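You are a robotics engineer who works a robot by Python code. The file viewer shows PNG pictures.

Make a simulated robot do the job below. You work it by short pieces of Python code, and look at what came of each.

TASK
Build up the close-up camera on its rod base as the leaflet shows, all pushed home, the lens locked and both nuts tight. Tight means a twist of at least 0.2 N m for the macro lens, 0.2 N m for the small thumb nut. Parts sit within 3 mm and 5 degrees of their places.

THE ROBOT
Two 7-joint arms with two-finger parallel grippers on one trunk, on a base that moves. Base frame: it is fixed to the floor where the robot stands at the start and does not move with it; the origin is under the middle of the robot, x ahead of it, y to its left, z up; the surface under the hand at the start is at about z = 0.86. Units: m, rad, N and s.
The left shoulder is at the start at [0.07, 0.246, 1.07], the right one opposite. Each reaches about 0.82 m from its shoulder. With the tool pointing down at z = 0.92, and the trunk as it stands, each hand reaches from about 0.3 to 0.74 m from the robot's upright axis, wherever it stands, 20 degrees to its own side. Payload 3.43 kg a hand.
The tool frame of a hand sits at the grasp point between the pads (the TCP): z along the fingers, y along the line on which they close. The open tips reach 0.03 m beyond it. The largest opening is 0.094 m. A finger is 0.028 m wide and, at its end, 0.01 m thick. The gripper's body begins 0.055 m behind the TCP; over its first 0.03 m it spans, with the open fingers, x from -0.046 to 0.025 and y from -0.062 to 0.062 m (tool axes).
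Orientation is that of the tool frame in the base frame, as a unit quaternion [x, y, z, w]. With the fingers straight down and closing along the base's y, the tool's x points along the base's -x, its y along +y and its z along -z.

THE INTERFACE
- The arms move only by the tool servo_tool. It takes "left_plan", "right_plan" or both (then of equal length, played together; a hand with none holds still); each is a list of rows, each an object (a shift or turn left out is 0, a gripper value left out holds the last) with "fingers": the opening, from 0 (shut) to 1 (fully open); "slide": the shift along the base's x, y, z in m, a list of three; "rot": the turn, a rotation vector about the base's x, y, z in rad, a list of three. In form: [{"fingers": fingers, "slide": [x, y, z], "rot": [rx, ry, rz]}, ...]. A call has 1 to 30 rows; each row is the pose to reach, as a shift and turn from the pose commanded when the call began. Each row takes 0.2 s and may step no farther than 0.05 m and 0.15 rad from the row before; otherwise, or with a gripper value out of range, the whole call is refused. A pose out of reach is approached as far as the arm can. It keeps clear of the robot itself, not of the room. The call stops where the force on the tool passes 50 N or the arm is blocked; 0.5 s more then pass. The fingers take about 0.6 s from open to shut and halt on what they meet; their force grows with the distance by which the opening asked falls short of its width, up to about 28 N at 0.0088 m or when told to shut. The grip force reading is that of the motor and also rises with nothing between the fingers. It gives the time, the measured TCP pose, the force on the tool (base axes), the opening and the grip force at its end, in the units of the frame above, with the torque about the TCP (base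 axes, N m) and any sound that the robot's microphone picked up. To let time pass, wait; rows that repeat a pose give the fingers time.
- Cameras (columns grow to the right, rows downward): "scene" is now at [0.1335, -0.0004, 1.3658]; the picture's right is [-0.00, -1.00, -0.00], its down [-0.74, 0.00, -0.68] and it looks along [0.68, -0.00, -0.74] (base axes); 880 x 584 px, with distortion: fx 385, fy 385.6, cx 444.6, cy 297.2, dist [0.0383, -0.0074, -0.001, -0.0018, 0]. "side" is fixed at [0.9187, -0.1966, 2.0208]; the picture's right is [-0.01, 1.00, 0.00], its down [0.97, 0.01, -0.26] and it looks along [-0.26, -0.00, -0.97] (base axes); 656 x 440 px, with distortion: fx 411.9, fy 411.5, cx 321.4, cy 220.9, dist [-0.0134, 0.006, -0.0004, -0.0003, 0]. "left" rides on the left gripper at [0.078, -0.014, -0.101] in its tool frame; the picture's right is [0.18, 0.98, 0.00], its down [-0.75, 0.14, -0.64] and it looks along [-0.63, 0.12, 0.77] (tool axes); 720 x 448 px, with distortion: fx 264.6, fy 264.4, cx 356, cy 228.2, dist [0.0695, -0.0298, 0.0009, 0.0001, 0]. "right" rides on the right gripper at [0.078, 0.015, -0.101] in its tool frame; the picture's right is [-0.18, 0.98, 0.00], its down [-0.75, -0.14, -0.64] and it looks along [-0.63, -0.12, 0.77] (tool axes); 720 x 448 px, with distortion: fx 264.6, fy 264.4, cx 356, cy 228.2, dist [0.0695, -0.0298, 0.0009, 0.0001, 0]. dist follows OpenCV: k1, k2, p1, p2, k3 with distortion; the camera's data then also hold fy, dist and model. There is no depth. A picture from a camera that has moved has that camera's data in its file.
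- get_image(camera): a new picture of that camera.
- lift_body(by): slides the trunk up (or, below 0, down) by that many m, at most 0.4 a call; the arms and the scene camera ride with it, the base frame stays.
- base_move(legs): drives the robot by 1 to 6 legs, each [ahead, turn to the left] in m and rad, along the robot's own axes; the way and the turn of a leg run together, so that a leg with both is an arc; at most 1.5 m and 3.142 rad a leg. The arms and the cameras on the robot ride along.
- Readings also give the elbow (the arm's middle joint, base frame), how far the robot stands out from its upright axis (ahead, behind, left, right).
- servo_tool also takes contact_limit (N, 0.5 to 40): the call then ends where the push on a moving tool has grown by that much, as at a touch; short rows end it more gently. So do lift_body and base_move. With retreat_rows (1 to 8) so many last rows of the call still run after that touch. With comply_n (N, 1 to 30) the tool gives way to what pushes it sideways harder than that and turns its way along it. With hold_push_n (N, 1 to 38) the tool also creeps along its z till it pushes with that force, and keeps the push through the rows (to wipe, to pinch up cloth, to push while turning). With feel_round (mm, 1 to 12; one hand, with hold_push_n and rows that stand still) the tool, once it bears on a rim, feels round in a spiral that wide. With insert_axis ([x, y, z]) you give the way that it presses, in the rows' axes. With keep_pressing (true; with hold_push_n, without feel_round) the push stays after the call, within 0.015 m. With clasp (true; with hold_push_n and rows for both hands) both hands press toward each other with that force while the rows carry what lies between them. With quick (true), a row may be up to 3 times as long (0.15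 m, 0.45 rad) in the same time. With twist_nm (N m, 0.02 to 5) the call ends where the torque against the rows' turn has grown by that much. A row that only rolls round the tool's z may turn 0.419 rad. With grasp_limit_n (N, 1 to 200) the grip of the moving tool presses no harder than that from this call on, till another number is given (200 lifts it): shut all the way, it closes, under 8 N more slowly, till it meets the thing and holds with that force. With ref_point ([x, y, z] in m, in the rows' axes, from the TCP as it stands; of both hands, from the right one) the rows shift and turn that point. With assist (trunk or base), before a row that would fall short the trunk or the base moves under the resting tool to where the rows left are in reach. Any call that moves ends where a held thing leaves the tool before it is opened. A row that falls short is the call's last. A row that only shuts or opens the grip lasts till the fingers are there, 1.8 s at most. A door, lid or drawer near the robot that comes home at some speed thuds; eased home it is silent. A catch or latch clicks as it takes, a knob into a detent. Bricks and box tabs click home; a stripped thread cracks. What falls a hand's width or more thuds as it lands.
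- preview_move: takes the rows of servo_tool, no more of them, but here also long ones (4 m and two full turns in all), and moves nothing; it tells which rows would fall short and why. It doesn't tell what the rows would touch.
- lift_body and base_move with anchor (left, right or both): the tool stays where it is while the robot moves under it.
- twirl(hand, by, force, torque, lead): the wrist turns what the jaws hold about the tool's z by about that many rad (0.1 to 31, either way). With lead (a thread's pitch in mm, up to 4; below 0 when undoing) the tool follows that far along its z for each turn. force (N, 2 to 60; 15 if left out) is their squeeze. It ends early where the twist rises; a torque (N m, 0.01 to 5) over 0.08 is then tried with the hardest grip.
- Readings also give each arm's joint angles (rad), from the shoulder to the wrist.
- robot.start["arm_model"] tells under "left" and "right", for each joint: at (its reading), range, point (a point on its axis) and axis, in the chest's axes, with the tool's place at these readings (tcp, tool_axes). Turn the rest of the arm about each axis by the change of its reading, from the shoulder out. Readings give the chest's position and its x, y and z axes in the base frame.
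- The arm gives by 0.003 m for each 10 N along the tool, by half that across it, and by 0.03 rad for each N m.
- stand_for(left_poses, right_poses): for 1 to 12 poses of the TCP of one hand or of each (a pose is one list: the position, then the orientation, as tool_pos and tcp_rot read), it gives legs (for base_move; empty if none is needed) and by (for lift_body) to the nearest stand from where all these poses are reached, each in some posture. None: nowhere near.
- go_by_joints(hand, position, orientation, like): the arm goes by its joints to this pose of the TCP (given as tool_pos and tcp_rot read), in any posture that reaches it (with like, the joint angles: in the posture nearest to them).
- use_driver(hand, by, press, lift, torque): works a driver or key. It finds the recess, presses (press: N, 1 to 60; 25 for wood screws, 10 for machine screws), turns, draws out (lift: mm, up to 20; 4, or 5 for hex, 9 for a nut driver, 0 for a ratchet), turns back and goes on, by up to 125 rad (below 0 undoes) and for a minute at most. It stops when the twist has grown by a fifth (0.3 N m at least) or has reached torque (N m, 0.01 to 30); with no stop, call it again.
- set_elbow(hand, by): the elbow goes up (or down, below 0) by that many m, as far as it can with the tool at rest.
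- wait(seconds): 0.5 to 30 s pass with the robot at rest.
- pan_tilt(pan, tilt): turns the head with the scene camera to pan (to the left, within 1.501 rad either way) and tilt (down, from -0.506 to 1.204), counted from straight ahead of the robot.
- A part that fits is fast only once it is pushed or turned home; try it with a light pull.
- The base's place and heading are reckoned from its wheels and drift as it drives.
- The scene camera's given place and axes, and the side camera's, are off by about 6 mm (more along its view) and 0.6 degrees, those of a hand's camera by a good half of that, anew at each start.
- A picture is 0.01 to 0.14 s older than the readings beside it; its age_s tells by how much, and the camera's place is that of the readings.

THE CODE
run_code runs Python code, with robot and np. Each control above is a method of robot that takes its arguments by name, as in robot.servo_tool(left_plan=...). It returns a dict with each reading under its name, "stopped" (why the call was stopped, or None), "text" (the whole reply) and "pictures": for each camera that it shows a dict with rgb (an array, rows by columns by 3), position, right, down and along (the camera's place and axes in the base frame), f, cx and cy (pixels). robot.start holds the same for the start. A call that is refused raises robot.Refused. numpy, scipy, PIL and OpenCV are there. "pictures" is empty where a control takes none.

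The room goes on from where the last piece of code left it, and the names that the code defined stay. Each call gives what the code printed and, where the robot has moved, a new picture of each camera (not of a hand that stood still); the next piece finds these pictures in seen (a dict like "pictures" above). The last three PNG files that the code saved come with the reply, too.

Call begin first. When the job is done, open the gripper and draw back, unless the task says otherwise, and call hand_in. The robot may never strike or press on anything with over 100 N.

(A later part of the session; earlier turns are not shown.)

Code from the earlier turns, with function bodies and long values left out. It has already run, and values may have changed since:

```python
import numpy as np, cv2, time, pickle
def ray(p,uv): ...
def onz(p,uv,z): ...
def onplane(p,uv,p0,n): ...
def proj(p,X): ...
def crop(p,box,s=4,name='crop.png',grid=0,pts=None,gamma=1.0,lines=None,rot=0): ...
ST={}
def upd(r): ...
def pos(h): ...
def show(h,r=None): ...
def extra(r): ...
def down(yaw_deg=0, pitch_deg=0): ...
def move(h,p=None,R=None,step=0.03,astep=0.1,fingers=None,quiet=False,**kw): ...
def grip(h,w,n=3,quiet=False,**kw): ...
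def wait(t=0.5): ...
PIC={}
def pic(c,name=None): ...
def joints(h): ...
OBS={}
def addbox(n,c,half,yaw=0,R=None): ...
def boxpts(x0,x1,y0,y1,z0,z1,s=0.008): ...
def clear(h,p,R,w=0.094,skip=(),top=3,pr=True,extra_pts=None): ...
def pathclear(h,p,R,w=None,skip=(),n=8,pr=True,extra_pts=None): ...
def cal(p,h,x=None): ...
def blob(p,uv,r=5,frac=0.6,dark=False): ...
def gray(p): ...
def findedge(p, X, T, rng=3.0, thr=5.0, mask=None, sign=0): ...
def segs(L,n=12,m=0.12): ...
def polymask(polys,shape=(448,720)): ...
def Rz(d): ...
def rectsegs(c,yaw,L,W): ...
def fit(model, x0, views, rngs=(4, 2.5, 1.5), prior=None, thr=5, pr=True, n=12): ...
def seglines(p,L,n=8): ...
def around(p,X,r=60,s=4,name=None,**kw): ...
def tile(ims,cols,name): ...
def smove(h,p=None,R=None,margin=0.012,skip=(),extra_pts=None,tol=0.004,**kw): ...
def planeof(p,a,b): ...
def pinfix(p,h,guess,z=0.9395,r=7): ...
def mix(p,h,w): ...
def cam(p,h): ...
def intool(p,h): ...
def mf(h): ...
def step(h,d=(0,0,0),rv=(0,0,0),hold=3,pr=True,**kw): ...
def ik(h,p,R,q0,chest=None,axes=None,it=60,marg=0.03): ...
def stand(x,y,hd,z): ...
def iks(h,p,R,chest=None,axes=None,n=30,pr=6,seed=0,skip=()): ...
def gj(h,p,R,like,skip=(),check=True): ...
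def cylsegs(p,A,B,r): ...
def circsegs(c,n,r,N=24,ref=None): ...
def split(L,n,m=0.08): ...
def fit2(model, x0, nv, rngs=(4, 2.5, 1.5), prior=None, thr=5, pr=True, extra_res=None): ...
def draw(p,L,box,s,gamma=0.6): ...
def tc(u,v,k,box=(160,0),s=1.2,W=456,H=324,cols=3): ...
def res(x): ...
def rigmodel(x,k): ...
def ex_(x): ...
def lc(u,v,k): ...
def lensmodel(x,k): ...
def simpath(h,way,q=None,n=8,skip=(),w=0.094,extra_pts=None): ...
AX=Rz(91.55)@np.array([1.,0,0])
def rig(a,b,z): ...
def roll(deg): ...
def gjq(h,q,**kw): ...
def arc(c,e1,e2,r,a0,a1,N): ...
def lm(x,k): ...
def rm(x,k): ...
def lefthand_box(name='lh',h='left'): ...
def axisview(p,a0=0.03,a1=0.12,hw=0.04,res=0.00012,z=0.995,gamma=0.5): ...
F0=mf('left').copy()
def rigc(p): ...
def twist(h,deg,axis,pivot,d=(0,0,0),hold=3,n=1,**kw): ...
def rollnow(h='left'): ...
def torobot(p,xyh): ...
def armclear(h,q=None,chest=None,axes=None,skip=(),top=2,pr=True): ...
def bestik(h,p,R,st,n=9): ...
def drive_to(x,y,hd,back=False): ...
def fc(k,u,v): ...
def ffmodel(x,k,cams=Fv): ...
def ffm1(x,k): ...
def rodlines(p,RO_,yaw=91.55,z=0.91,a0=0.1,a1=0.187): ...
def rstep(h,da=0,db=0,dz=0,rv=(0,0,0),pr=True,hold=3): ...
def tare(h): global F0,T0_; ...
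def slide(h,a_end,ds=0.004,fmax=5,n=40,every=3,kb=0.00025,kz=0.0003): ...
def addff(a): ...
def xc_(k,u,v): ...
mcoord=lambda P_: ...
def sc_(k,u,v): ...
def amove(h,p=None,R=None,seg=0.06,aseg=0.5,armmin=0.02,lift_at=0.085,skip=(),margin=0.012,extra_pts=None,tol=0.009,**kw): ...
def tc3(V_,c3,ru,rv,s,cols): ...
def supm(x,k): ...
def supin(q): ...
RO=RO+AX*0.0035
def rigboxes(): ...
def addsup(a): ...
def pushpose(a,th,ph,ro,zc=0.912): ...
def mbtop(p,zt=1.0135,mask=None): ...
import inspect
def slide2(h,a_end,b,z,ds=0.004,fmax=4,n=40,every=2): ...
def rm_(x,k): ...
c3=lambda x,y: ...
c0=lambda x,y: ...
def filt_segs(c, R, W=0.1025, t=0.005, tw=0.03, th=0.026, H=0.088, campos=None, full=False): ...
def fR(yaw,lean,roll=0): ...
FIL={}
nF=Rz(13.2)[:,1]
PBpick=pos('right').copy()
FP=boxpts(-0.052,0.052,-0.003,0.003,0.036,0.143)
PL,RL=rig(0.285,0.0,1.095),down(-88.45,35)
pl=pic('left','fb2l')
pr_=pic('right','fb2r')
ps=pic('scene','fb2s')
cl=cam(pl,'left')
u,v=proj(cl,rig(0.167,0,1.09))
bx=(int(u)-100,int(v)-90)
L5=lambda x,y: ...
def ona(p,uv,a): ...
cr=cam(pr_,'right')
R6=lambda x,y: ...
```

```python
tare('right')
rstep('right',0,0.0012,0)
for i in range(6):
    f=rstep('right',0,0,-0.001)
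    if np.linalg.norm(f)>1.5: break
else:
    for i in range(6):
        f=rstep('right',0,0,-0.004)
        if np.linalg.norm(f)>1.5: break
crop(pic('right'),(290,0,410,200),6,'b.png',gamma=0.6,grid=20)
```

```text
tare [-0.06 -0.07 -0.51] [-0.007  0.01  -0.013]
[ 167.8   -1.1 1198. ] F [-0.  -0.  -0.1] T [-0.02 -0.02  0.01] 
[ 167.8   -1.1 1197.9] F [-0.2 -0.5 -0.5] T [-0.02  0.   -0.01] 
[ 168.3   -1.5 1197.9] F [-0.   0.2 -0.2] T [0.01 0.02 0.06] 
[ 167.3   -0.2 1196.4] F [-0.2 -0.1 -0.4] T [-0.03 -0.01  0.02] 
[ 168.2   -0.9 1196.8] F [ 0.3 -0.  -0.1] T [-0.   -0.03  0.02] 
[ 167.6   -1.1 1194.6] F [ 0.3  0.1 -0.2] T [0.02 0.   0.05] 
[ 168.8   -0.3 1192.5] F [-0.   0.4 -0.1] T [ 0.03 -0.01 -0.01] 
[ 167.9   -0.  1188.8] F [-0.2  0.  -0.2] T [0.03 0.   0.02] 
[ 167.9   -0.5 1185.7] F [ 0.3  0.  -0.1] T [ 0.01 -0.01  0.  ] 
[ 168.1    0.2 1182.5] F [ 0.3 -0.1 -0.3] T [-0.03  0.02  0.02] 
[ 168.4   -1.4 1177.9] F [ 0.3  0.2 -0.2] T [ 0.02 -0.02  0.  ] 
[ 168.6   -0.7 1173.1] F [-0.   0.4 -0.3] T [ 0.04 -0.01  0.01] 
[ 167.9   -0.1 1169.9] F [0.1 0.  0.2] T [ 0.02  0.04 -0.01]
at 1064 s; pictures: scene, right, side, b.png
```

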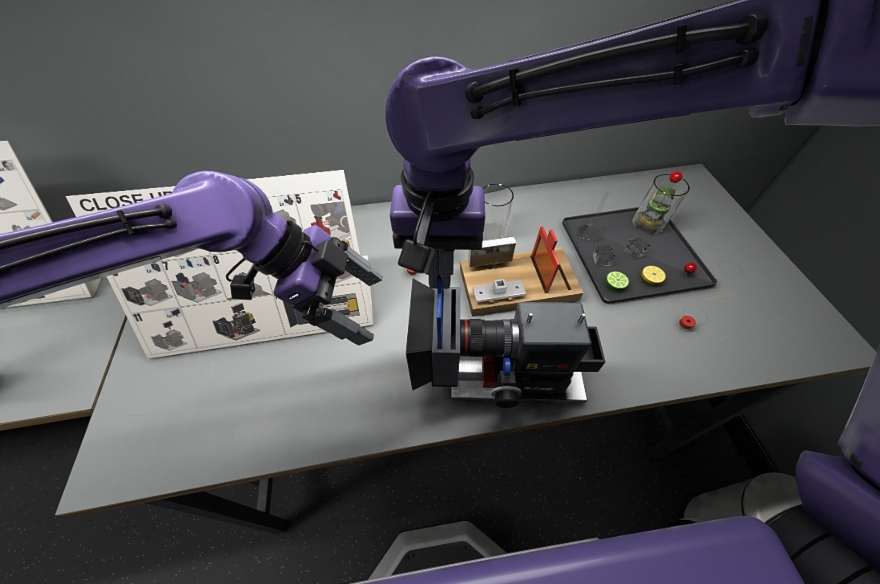

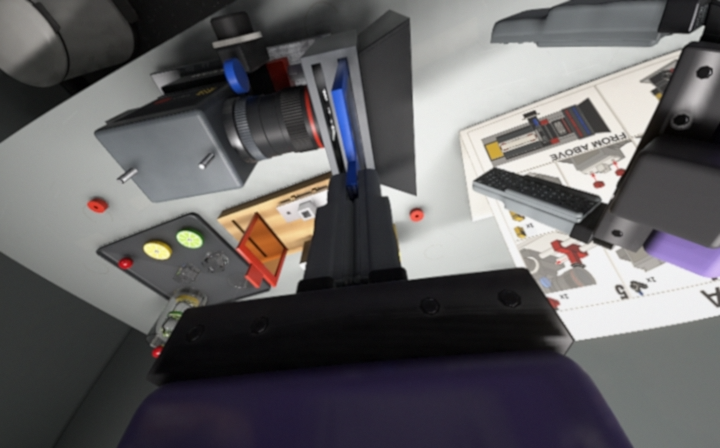

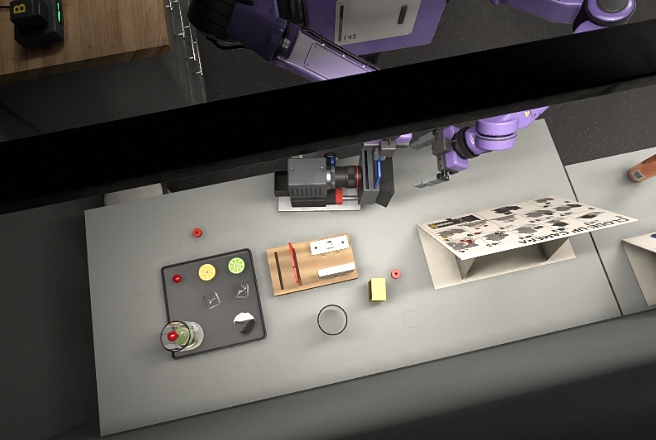

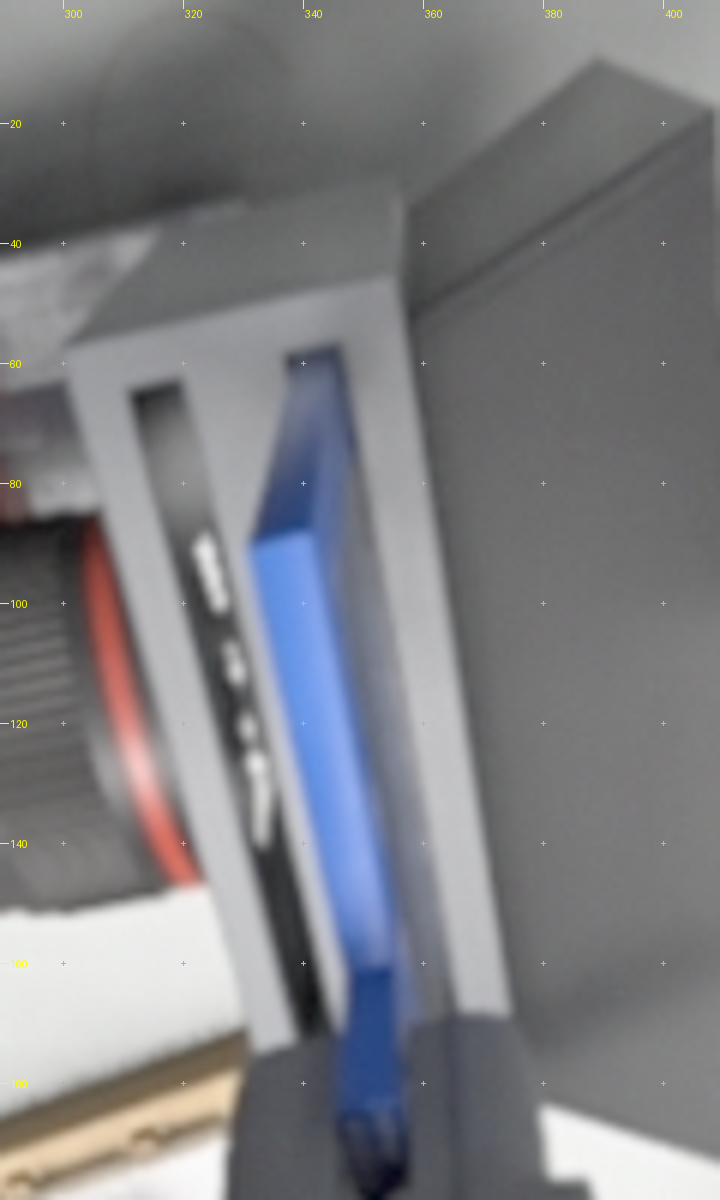

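```python
def lower(h,z_end,ds=0.005,fmax=2.0,k=0.0004,n=40,every=2,ab=None):
    f=np.zeros(3)
    for i in range(n):
        c=rigc(pos(h))
        if c[2]<=z_end+0.0005: break
        da,db=np.clip(k*f[:2]*(np.abs(f[:2])>0.5),-.0007,.0007)
        f=rstep(h,da,db,-min(ds,c[2]-z_end),pr=(i%every==0),hold=2)
        if np.linalg.norm(f)>fmax or ST['stopped']: print('force',f.round(1),rigc(pos(h)));return f,True
    return f,False
f,hit=lower('right',1.102)
if not hit: f,hit=lower('right',1.0825,ds=0.0015,every=1)
around(cam(pic('left'),'left'),rig(0.167,0,1.03),(100,90),5,'a.png',gamma=0.55,grid=20)
around(pic('scene'),rig(0.167,0,1.05),(45,55),9,'c.png',gamma=0.6)
```

```text
[ 167.1   -0.9 1165.4] F [ 0.9  0.2 -0.3] T [ 0.05 -0.04  0.  ] 
[ 168.4    0.3 1153.4] F [ 0.3 -0.2 -0.7] T [-0.03 -0.04  0.  ] 
[ 168.4    0.2 1144.4] F [-0.2  0.   0.2] T [-0.01 -0.02  0.02] 
[ 168.4   -1.1 1133.3] F [-0.1  0.2  0.2] T [0.03 0.01 0.03] 
[ 167.8    0.2 1123.7] F [-0.  -0.2 -0.6] T [-0.01  0.02  0.04] 
[ 168.1   -0.4 1116.3] F [ 0.1  0.2 -0.5] T [ 0.01 -0.01  0.  ] 
[ 168.1   -1.5 1104.8] F [ 0.1 -0.1 -0.4] T [ 0.02 -0.01  0.02] 
[ 167.9   -0.8 1099.9] F [ 0.1 -0.3 -0.4] T [-0.03 -0.02  0.01] 
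[ 168.    -0.6 1098.5] F [-0.5  0.1 -0.8] T [0.   0.01 0.  ] 
[ 167.3   -0.2 1098. ] F [-0.2 -0.1 -0.7] T [-0.03  0.01  0.01] 
[ 167.4   -0.6 1095.9] F [ 0.2 -0.2 -0.2] T [0.03 0.03 0.01] 
[ 167.6   -1.4 1094.6] F [ 0.1 -0.9  0. ] T [-0.06  0.02  0.02] 
[ 168.     0.3 1093.2] F [-0.2 -0.  -0.3] T [0.01 0.02 0.01] 
[ 168.5   -1.5 1090.4] F [-0.1 -0.1  1.7] T [ 0.02 -0.02  0.03] 
[ 168.5   -1.6 1090.2] F [-0.1 -1.   4.4] T [ 0.16 -0.01  0.04] 
force [-0.1 -1.   4.4] [ 0.1685 -0.0016  1.0902]
at 1080 s; pictures: scene, right, side, a.png, c.png
```

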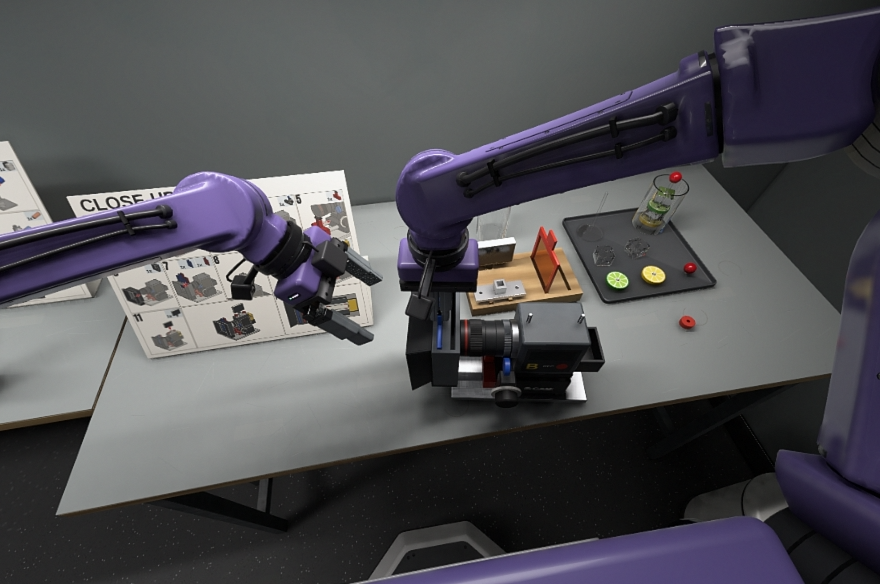

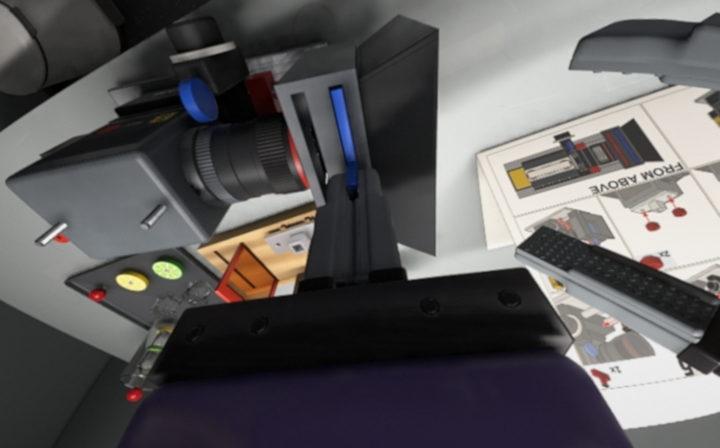

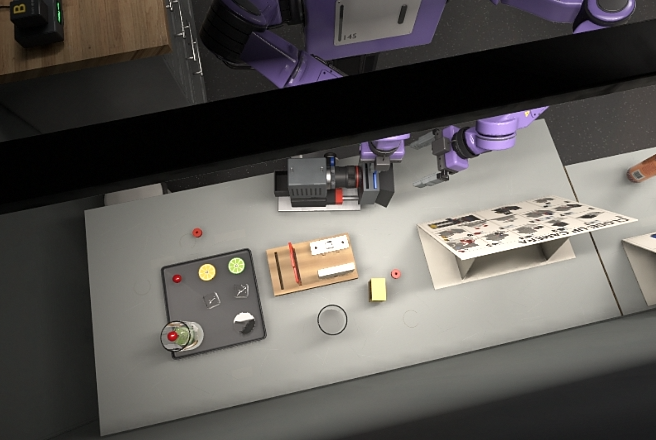

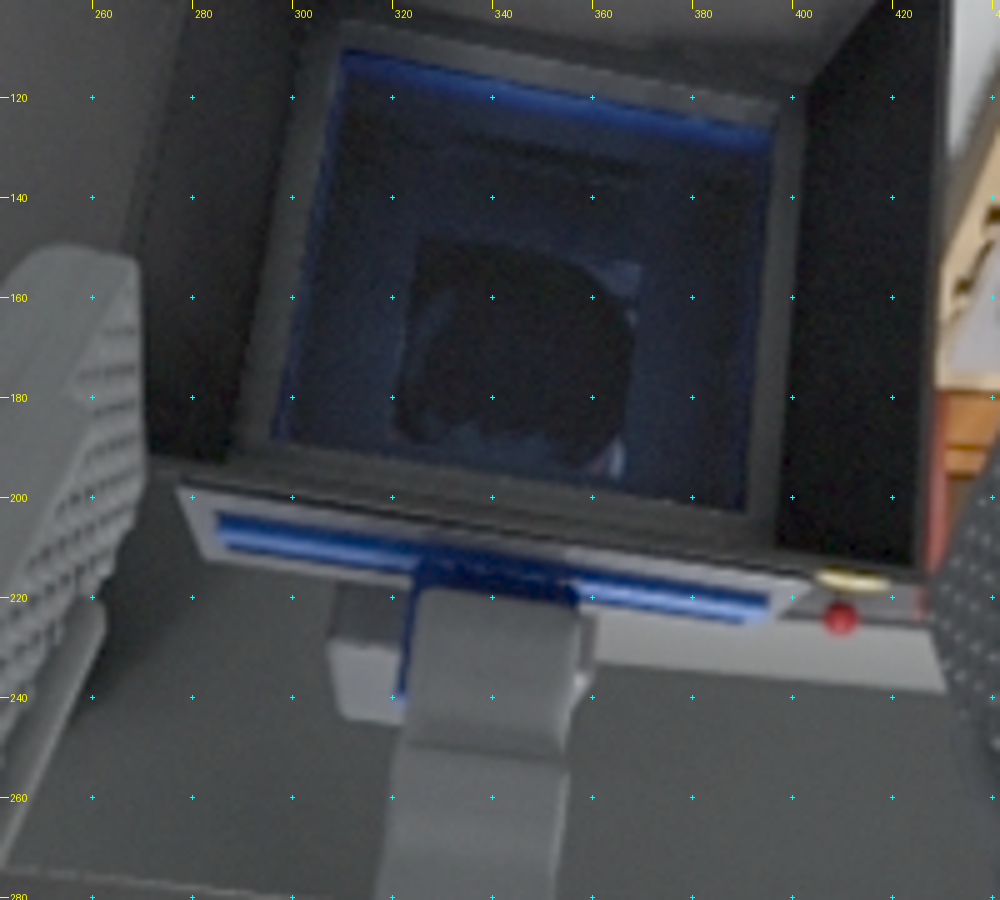

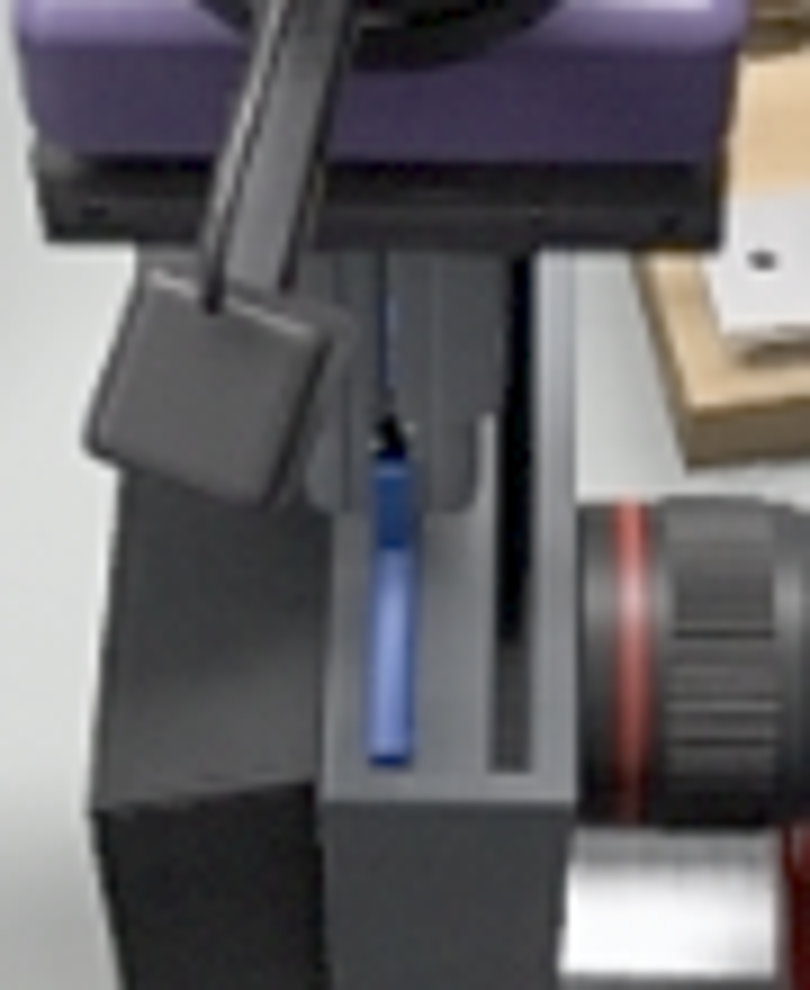

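```python
rstep('right',0,0,0.0012)
r=upd(robot.servo_tool(right_plan=[{'fingers':float(w/0.094)} for w in(0.002,0.005,0.008,0.012,0.016,0.016,0.016)]));extra(r);show('right')
move('right',pos('right')+[0,0,0.045],step=0.012,contact_limit=3,tol=0.009)
addbox('tabB',rig(0.168,-0.001,1.065),[0.003,0.016,0.016],91.55)
wait(0.5);crop(pic('right','fb3'),(260,0,460,220),5,'b.png',gamma=0.6,grid=20)
PR=np.array([*FIL['R'][:2],1.0155])+0.0042*nF
amove('right',[0.62,-0.15,1.15],down(5))
amove('right',[*PR[:2],1.075],down(13.2))
grip('right',0.032,n=4)
move('right',[*PR[:2],1.045],down(13.2),step=0.012,tol=0.009)
tare('right')
p=cam(pic('right','fr0'),'right');x=FIL['R']
draw(p,filt_segs(x[:3],fR(x[3],x[4]),campos=p['position']),(260,20,460,260),4).save('a.png')
print([k for k in PIC if 'leaf' in k or k.startswith('lf') or k.startswith('L')],list(PIC)[:40])
```

```text
[ 168.5   -1.6 1090.4] F [-0.4 -0.5  2.2] T [0.07 0.   0.04] 
  >> right joints allow a turn about the tool's z of: [2.094, -5.76]
right pos [ 0.5211 -0.0614  1.0907] x [-0.999 -0.032 -0.004] z [ 0.004 -0.002 -1.   ] F [0.0, -0.6, 0.6] T [0.0, 0.01, 0.0] open 0.016 grip 0.0 stop None
  >> right joints allow a turn about the tool's z of: [2.094, -5.76]
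right pos [ 0.5205 -0.0623  1.1362] x [-0.999 -0.032 -0.004] z [ 0.004 -0.002 -1.   ] F [-0.3, -0.8, 0.0] T [0.0, -0.03, 0.01] open 0.016 grip 0.0 stop None
  >> right joints allow a turn about the tool's z of: [2.967, -4.189]
right pos [ 0.747  -0.2597  1.0732] x [-0.974 -0.227 -0.004] z [ 0.004 -0.002 -1.   ] F [0.1, 1.0, -0.7] T [-0.01, 0.01, 0.02] open 0.0321 grip 0.1 stop None
  >> right joints allow a turn about the tool's z of: [2.967, -4.014]
right pos [ 0.7466 -0.2594  1.0449] x [-0.974 -0.227  0.004] z [-0.004 -0.    -1.   ] F [-0.3, -0.2, -0.2] T [0.01, -0.03, -0.02] open 0.0321 grip 0.1 stop None
tare [0.11 0.04 0.05] [ 0.023  0.    -0.013]
['leaf1', 'lf0', 'lf1', 'lf2', 'lf3', 'L0', 'L1', 'L2', 'L3', 'L4', 'L5', 'L6', 'L7'] ['start_scene', 'start_right', 'start_left', 'start_side', 'leaf1', 'lf0', 'lf1', 'lf2', 'lf3', 'lg0', 'lg1', 'lg2', 'lh0', 'r0', 'r1', 'r2', 'r3', 'r4', 'r5', 'r6', 'r7', 'r8', 'r9', 'b0', 'b1', 'b2', 'up', 'dn', 'b3', 'b4', 'k0', 'k1', 'k2', 'k3', 'b5', 'b6', 'b7', 'mount1', 'm0', 'm1']
at 1097 s; pictures: scene, right, side, b.png, a.png
```

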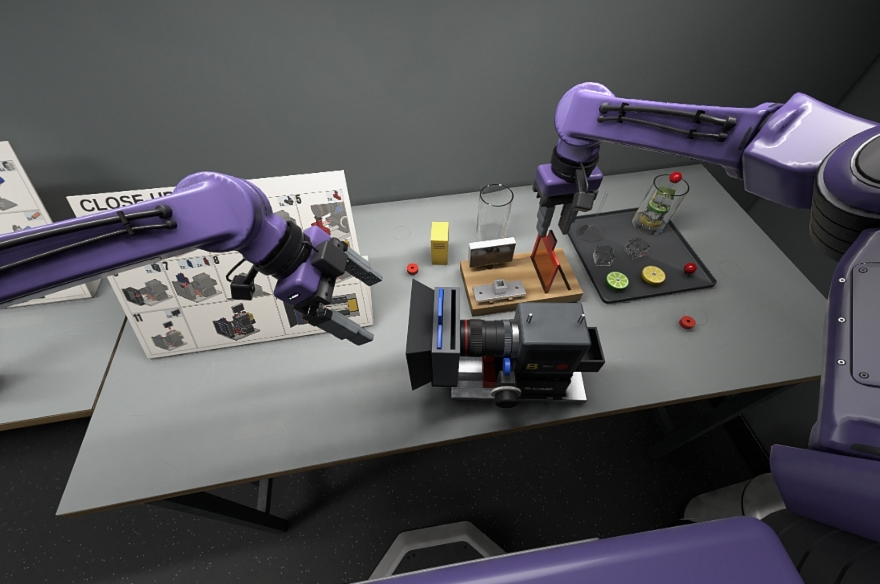

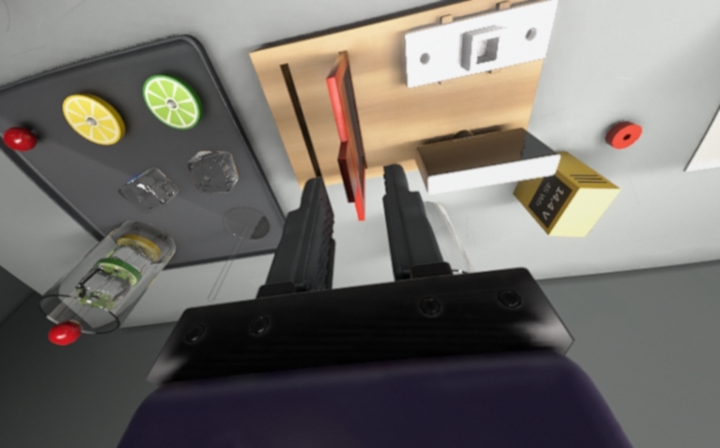

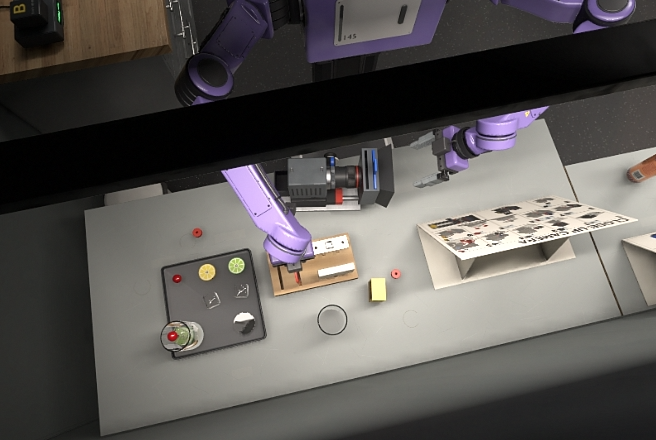

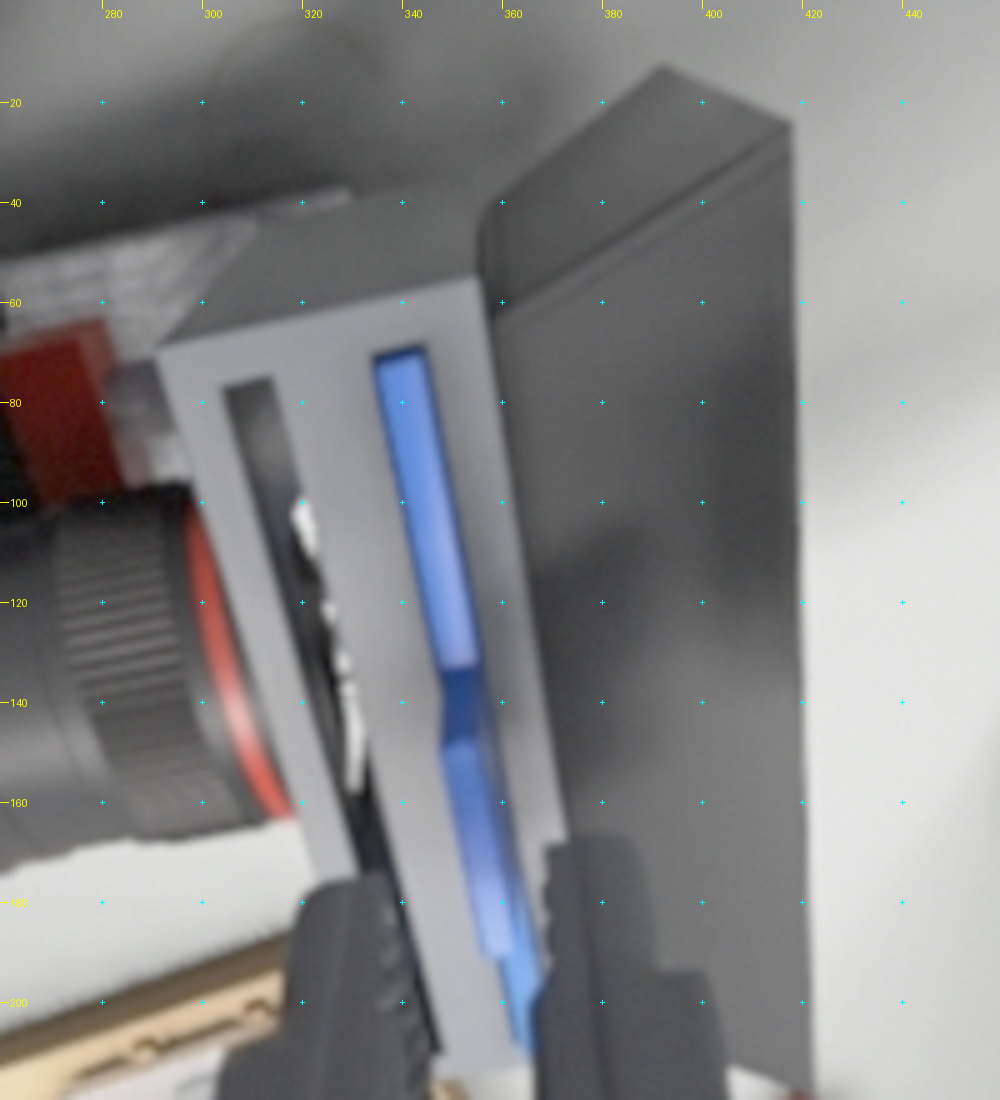

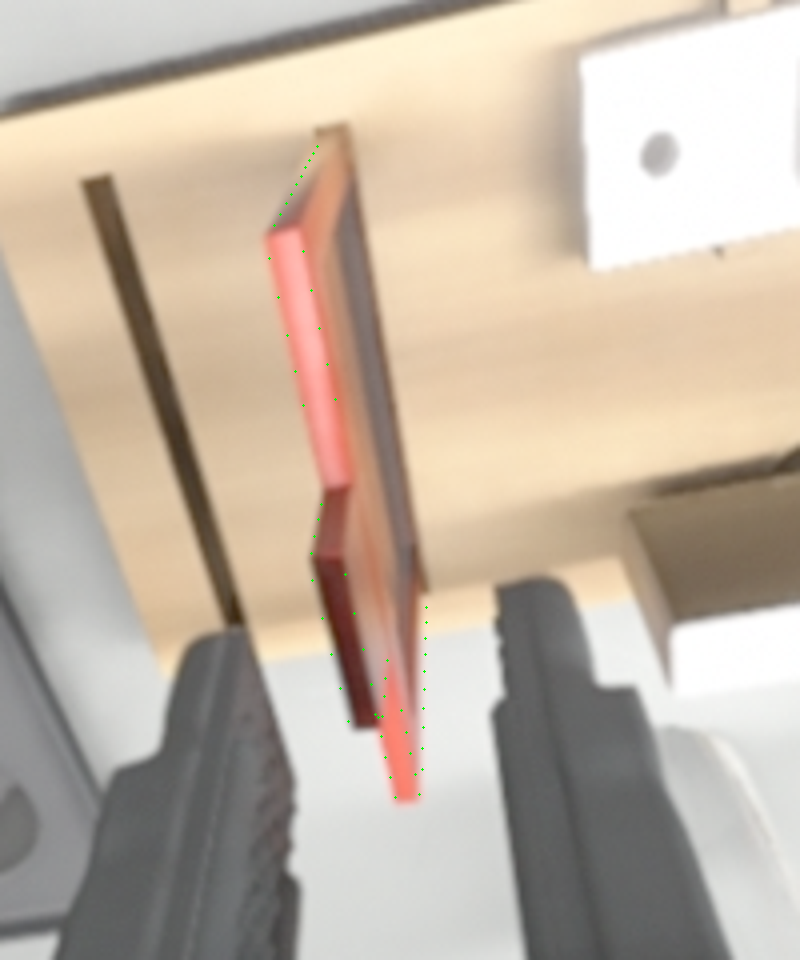

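```python
move('right',PR,down(13.2),step=0.01,tol=0.009,contact_limit=3)
r=upd(robot.servo_tool(right_plan=[{'fingers':float(w/0.094)} for w in(0.026,0.021,0.017,0.014,0.011,0.009,0.007,0.005,0.003,0,0,0,0)]));extra(r);wait(0.6);show('right');print(mf('right')-F0,np.array(ST['right_ft_torque'])-T0_)
PRpick=pos('right').copy();print(PRpick[2]-PBpick[2])
for i in range(7):
    r=step('right',[0,0,0.003],hold=2)
    if np.linalg.norm(mf('right')-F0)>4: raise Exception('stuck')
OBS.pop('filR');FP=boxpts(-0.052,0.052,-0.003,0.003,0.036,0.15)
move('right',[*PR[:2],1.20],down(13.2),step=0.02,tol=0.009)
amove('right',[0.62,-0.16,1.245],down(1.55),extra_pts=FP,step=0.02)
amove('right',rig(0.149,-0.001,1.245),down(1.55),extra_pts=FP,step=0.02,margin=0.01)
move('right',rig(0.149,-0.001,1.205),down(1.55),step=0.01,tol=0.009,contact_limit=2)
wait(0.5)
pl=pic('left','fr2l');pr_=pic('right','fr2r');ps=pic('scene','fr2s')
around(cam(pl,'left'),rig(0.167,0,1.09),(100,90),5,'a.png',gamma=0.6,grid=20)
crop(pr_,(290,0,410,200),6,'b.png',gamma=0.6,grid=20)
around(ps,rig(0.167,0,1.08),(35,55),9,'c.png',gamma=0.6);print(rigc(pos('right')))
```

```text
>> right joints allow a turn about the tool's z of: [2.967, -4.014]
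right pos [ 0.7472 -0.2602  1.0157] x [-0.974 -0.227  0.002] z [-0.002 -0.    -1.   ] F [1.1, 0.2, 0.7] T [0.04, 0.02, 0.03] open 0.0321 grip 0.1 stop None
  >> right joints allow a turn about the tool's z of: [2.967, -4.014]
right pos [ 0.7468 -0.2598  1.0159] x [-0.974 -0.226 -0.004] z [ 0.004  0.    -1.   ] F [0.2, -0.1, 0.8] T [0.01, -0.01, -0.02] open 0.0045 grip 27.9 stop None
[0.1  0.28 0.25] [-0.0133 -0.01   -0.0067]
0.0016000000000000458
[ 0.7473 -0.2593  1.0181] F [ 0.1 -0.2 -0.3] T [0.02, 0.0, -0.02] 0.0045
[ 0.7472 -0.2587  1.0215] F [ 0.4 -0.2 -0.8] T [-0.04, -0.03, 0.0] 0.0045
[ 0.7468 -0.2591  1.0252] F [-0.2  0.1 -0.3] T [0.01, -0.04, 0.01] 0.0045
[ 0.7481 -0.2588  1.0279] F [-0.2 -0.  -0.8] T [0.0, 0.03, 0.01] 0.0045
[ 0.7466 -0.2591  1.0311] F [-0.4 -0.2 -0.6] T [0.01, 0.05, -0.03] 0.0045
[ 0.7465 -0.2605  1.0321] F [-0.   0.2 -0.5] T [-0.02, -0.01, 0.0] 0.0045
[ 0.7461 -0.2602  1.0354] F [-0.1 -0.  -0.6] T [0.01, 0.02, 0.0] 0.0045
  >> right joints allow a turn about the tool's z of: [2.793, -4.538]
right pos [ 0.7478 -0.2582  1.2025] x [-0.974 -0.229  0.006] z [-0.006 -0.001 -1.   ] F [0.2, -0.4, -0.2] T [0.0, 0.01, -0.03] open 0.0045 grip 28.1 stop None
  >> right joints allow a turn about the tool's z of: [1.92, -5.76]
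right pos [ 0.5221 -0.082   1.205 ] x [-0.999 -0.036 -0.004] z [ 0.004 -0.004 -1.   ] F [-0.1, -0.2, -0.8] T [0.0, -0.01, -0.04] open 0.0045 grip 27.5 stop None
[ 0.148  -0.0014  1.2044]
at 1119 s; pictures: scene, right, side, a.png, b.png, c.png
```

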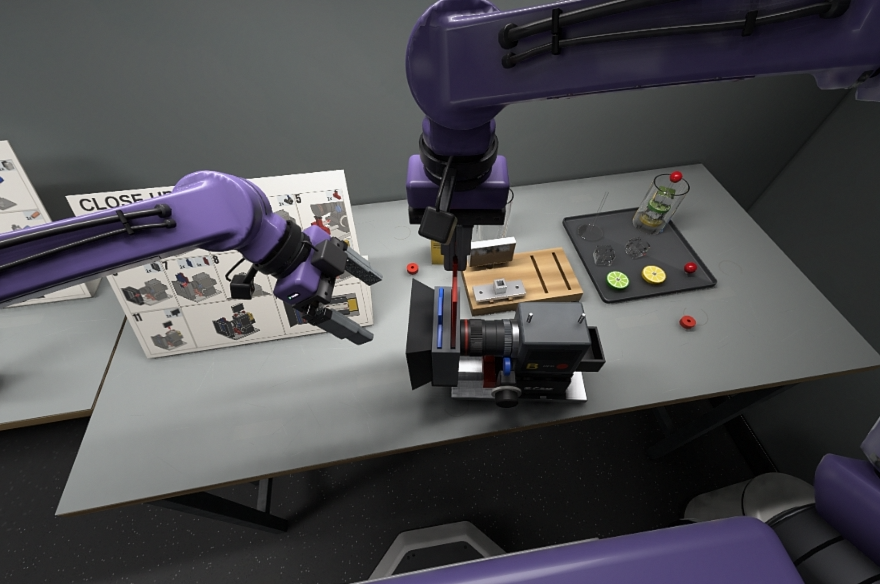

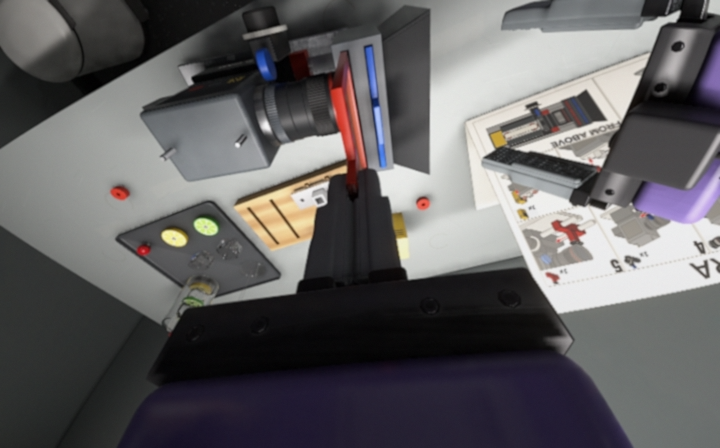

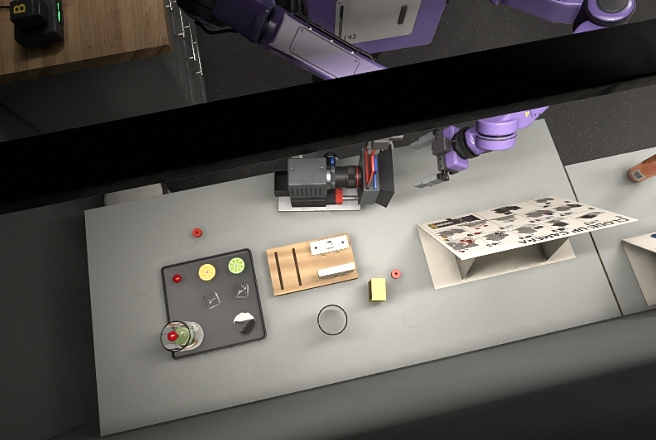

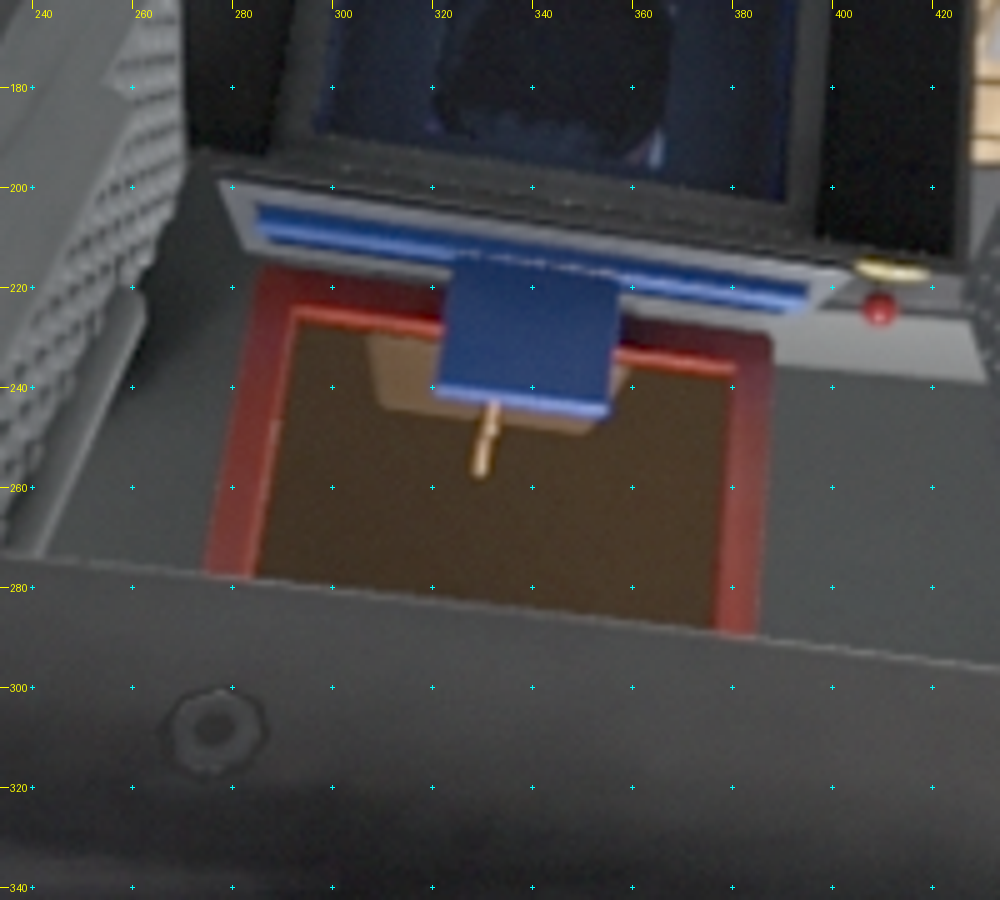

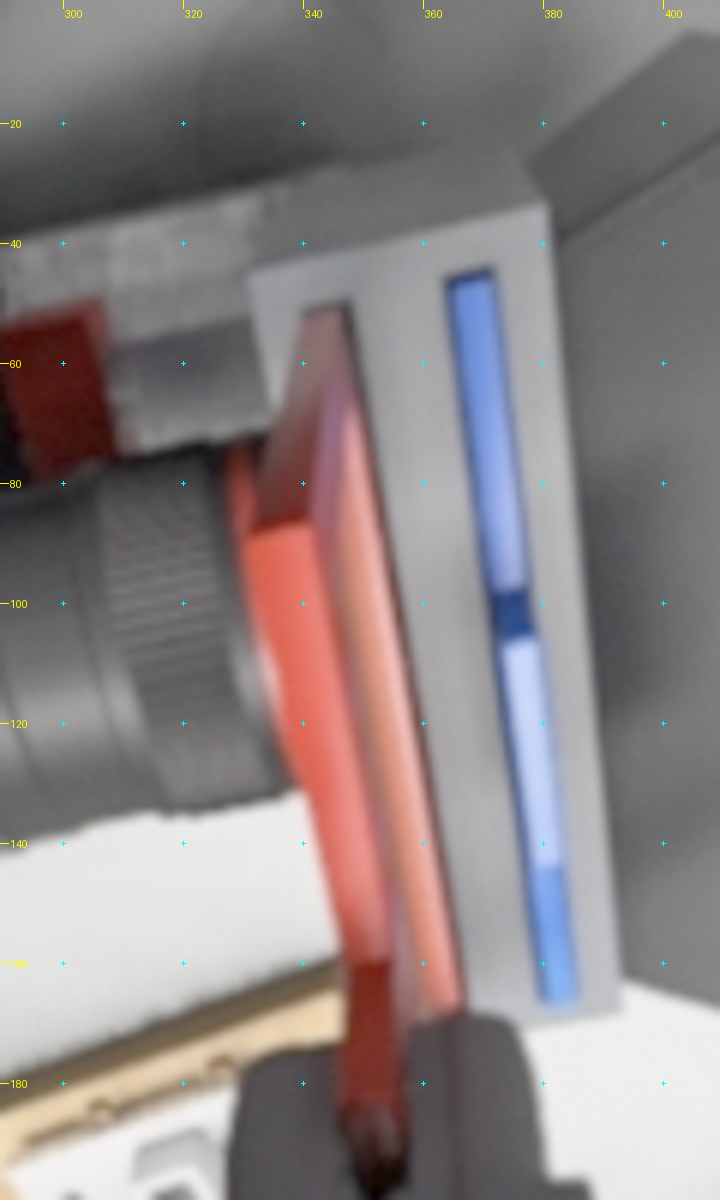

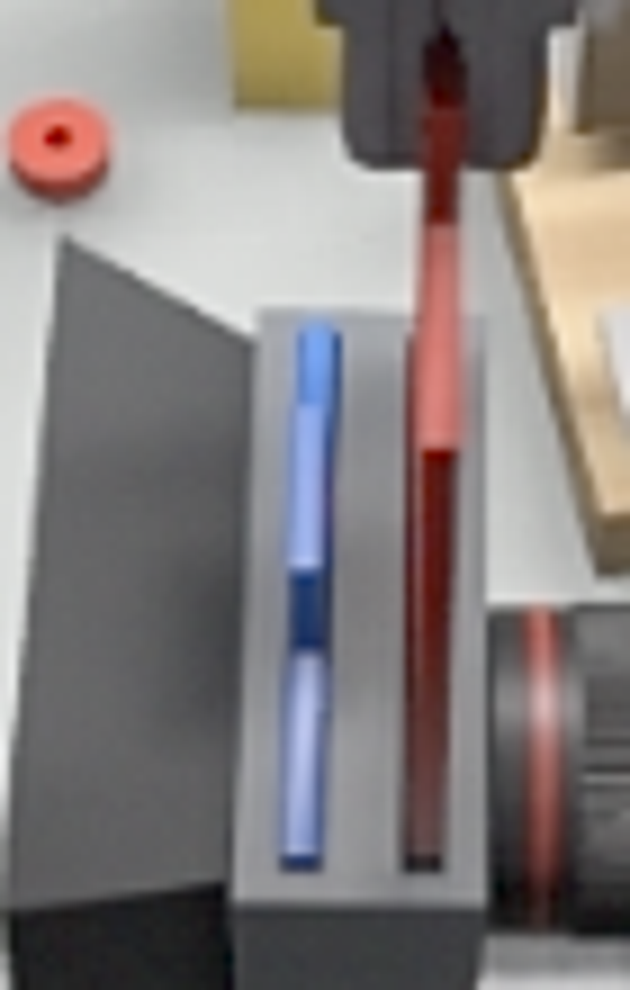

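```python
cl=cam(pl,'left')
for n,uv,a in[('box near',(218,180),0.178),('box far',(850,271),0.178),('fil near bot',(259,267),0.151),('fil far bot',(773,335),0.151),('fil near up',(204,570),0.151),('fil far up',(757,634),0.151)]: print(n,(ona(cl,L5(*uv),a)*1000).round(1))
cr=cam(pr_,'right')
for n,uv,z in[('slot n',(303,307),1.0505),('slot n2',(352,299),1.0505),('fil b1',(304,314),1.055),('fil b2',(342,308),1.055),('fil t1',(250,532),1.167),('fil t2',(312,521),1.167)]: print(n,(rigc(onz(cr,R6(*uv),z))*1000).round(1))
tare('right')
rstep('right',0.0004,0,0)
for i in range(9):
    f=rstep('right',0,0,-0.001)
    if np.linalg.norm(f)>1.5: break
else: f,hit=lower('right',1.165,ds=0.004)
crop(pic('right'),(290,0,410,200),6,'b.png',gamma=0.6,grid=20)
```

```text
box near [ 178.    56.4 1050. ]
box far [ 178.   -58.5 1049.7]
fil near bot [ 151.    51.1 1056.9]
fil far bot [ 151.   -51.6 1056.2]
fil near up [ 151.    50.9 1115. ]
fil far up [ 151.   -52.5 1115.6]
slot n [ 145.2   51.7 1050.5]
slot n2 [ 151.7   51.4 1050.5]
fil b1 [ 145.4   51.4 1055. ]
fil b2 [ 150.4   51.2 1055. ]
fil t1 [ 145.5   51.3 1167. ]
fil t2 [ 150.5   51.2 1167. ]
tare [-0.01 -0.23 -0.8 ] [ 0.03   0.007 -0.007]
[ 148.    -1.3 1204.5] F [-0.  -0.2 -0.1] T [-0.03  0.04  0.02] 
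[ 148.2   -0.4 1203.2] F [0.5 0.1 0.2] T [ 0.    0.02 -0.01] 
[ 147.3   -1.  1202.7] F [ 0.4 -0.   0.2] T [0.04 0.02 0.02] 
[ 149.2    0.3 1200.4] F [0.1 0.2 0. ] T [-0.01  0.04  0.01] 
[ 149.3    0.1 1200.1] F [ 0.2 -0.3 -0.2] T [-0.02  0.01  0.02] 
[ 147.8   -0.6 1200. ] F [-0.1  0.1 -0.1] T [0.   0.02 0.01] 
[ 147.2   -1.  1199.3] F [ 0.5 -0.3 -0. ] T [0.   0.05 0.02] 
[ 147.3   -1.  1199.3] F [ 0.4 -0.4  0.6] T [-0.07  0.06  0.02] 
[ 148.6   -1.1 1197.7] F [ 0.5 -0.   0.1] T [-0.05  0.    0.01] 
[ 148.5   -0.2 1195.2] F [ 0.3 -0.9  0.3] T [-0.16  0.05  0.01] 
[ 148.3    0.1 1192.7] F [ 0.4 -1.   0.1] T [-0.09  0.02 -0.02] 
[ 148.4   -2.5 1183.5] F [ 0.1 -0.1 -0.1] T [-0.04  0.01  0.02] 
[ 147.3   -2.  1175.2] F [ 0.5 -0.2 -0.3] T [-0.1  -0.01 -0.01] 
[ 148.2   -1.4 1167.8] F [ 0.4 -0.8  0. ] T [-0.08  0.05  0.02]
at 1137 s; pictures: scene, right, side, b.png
```

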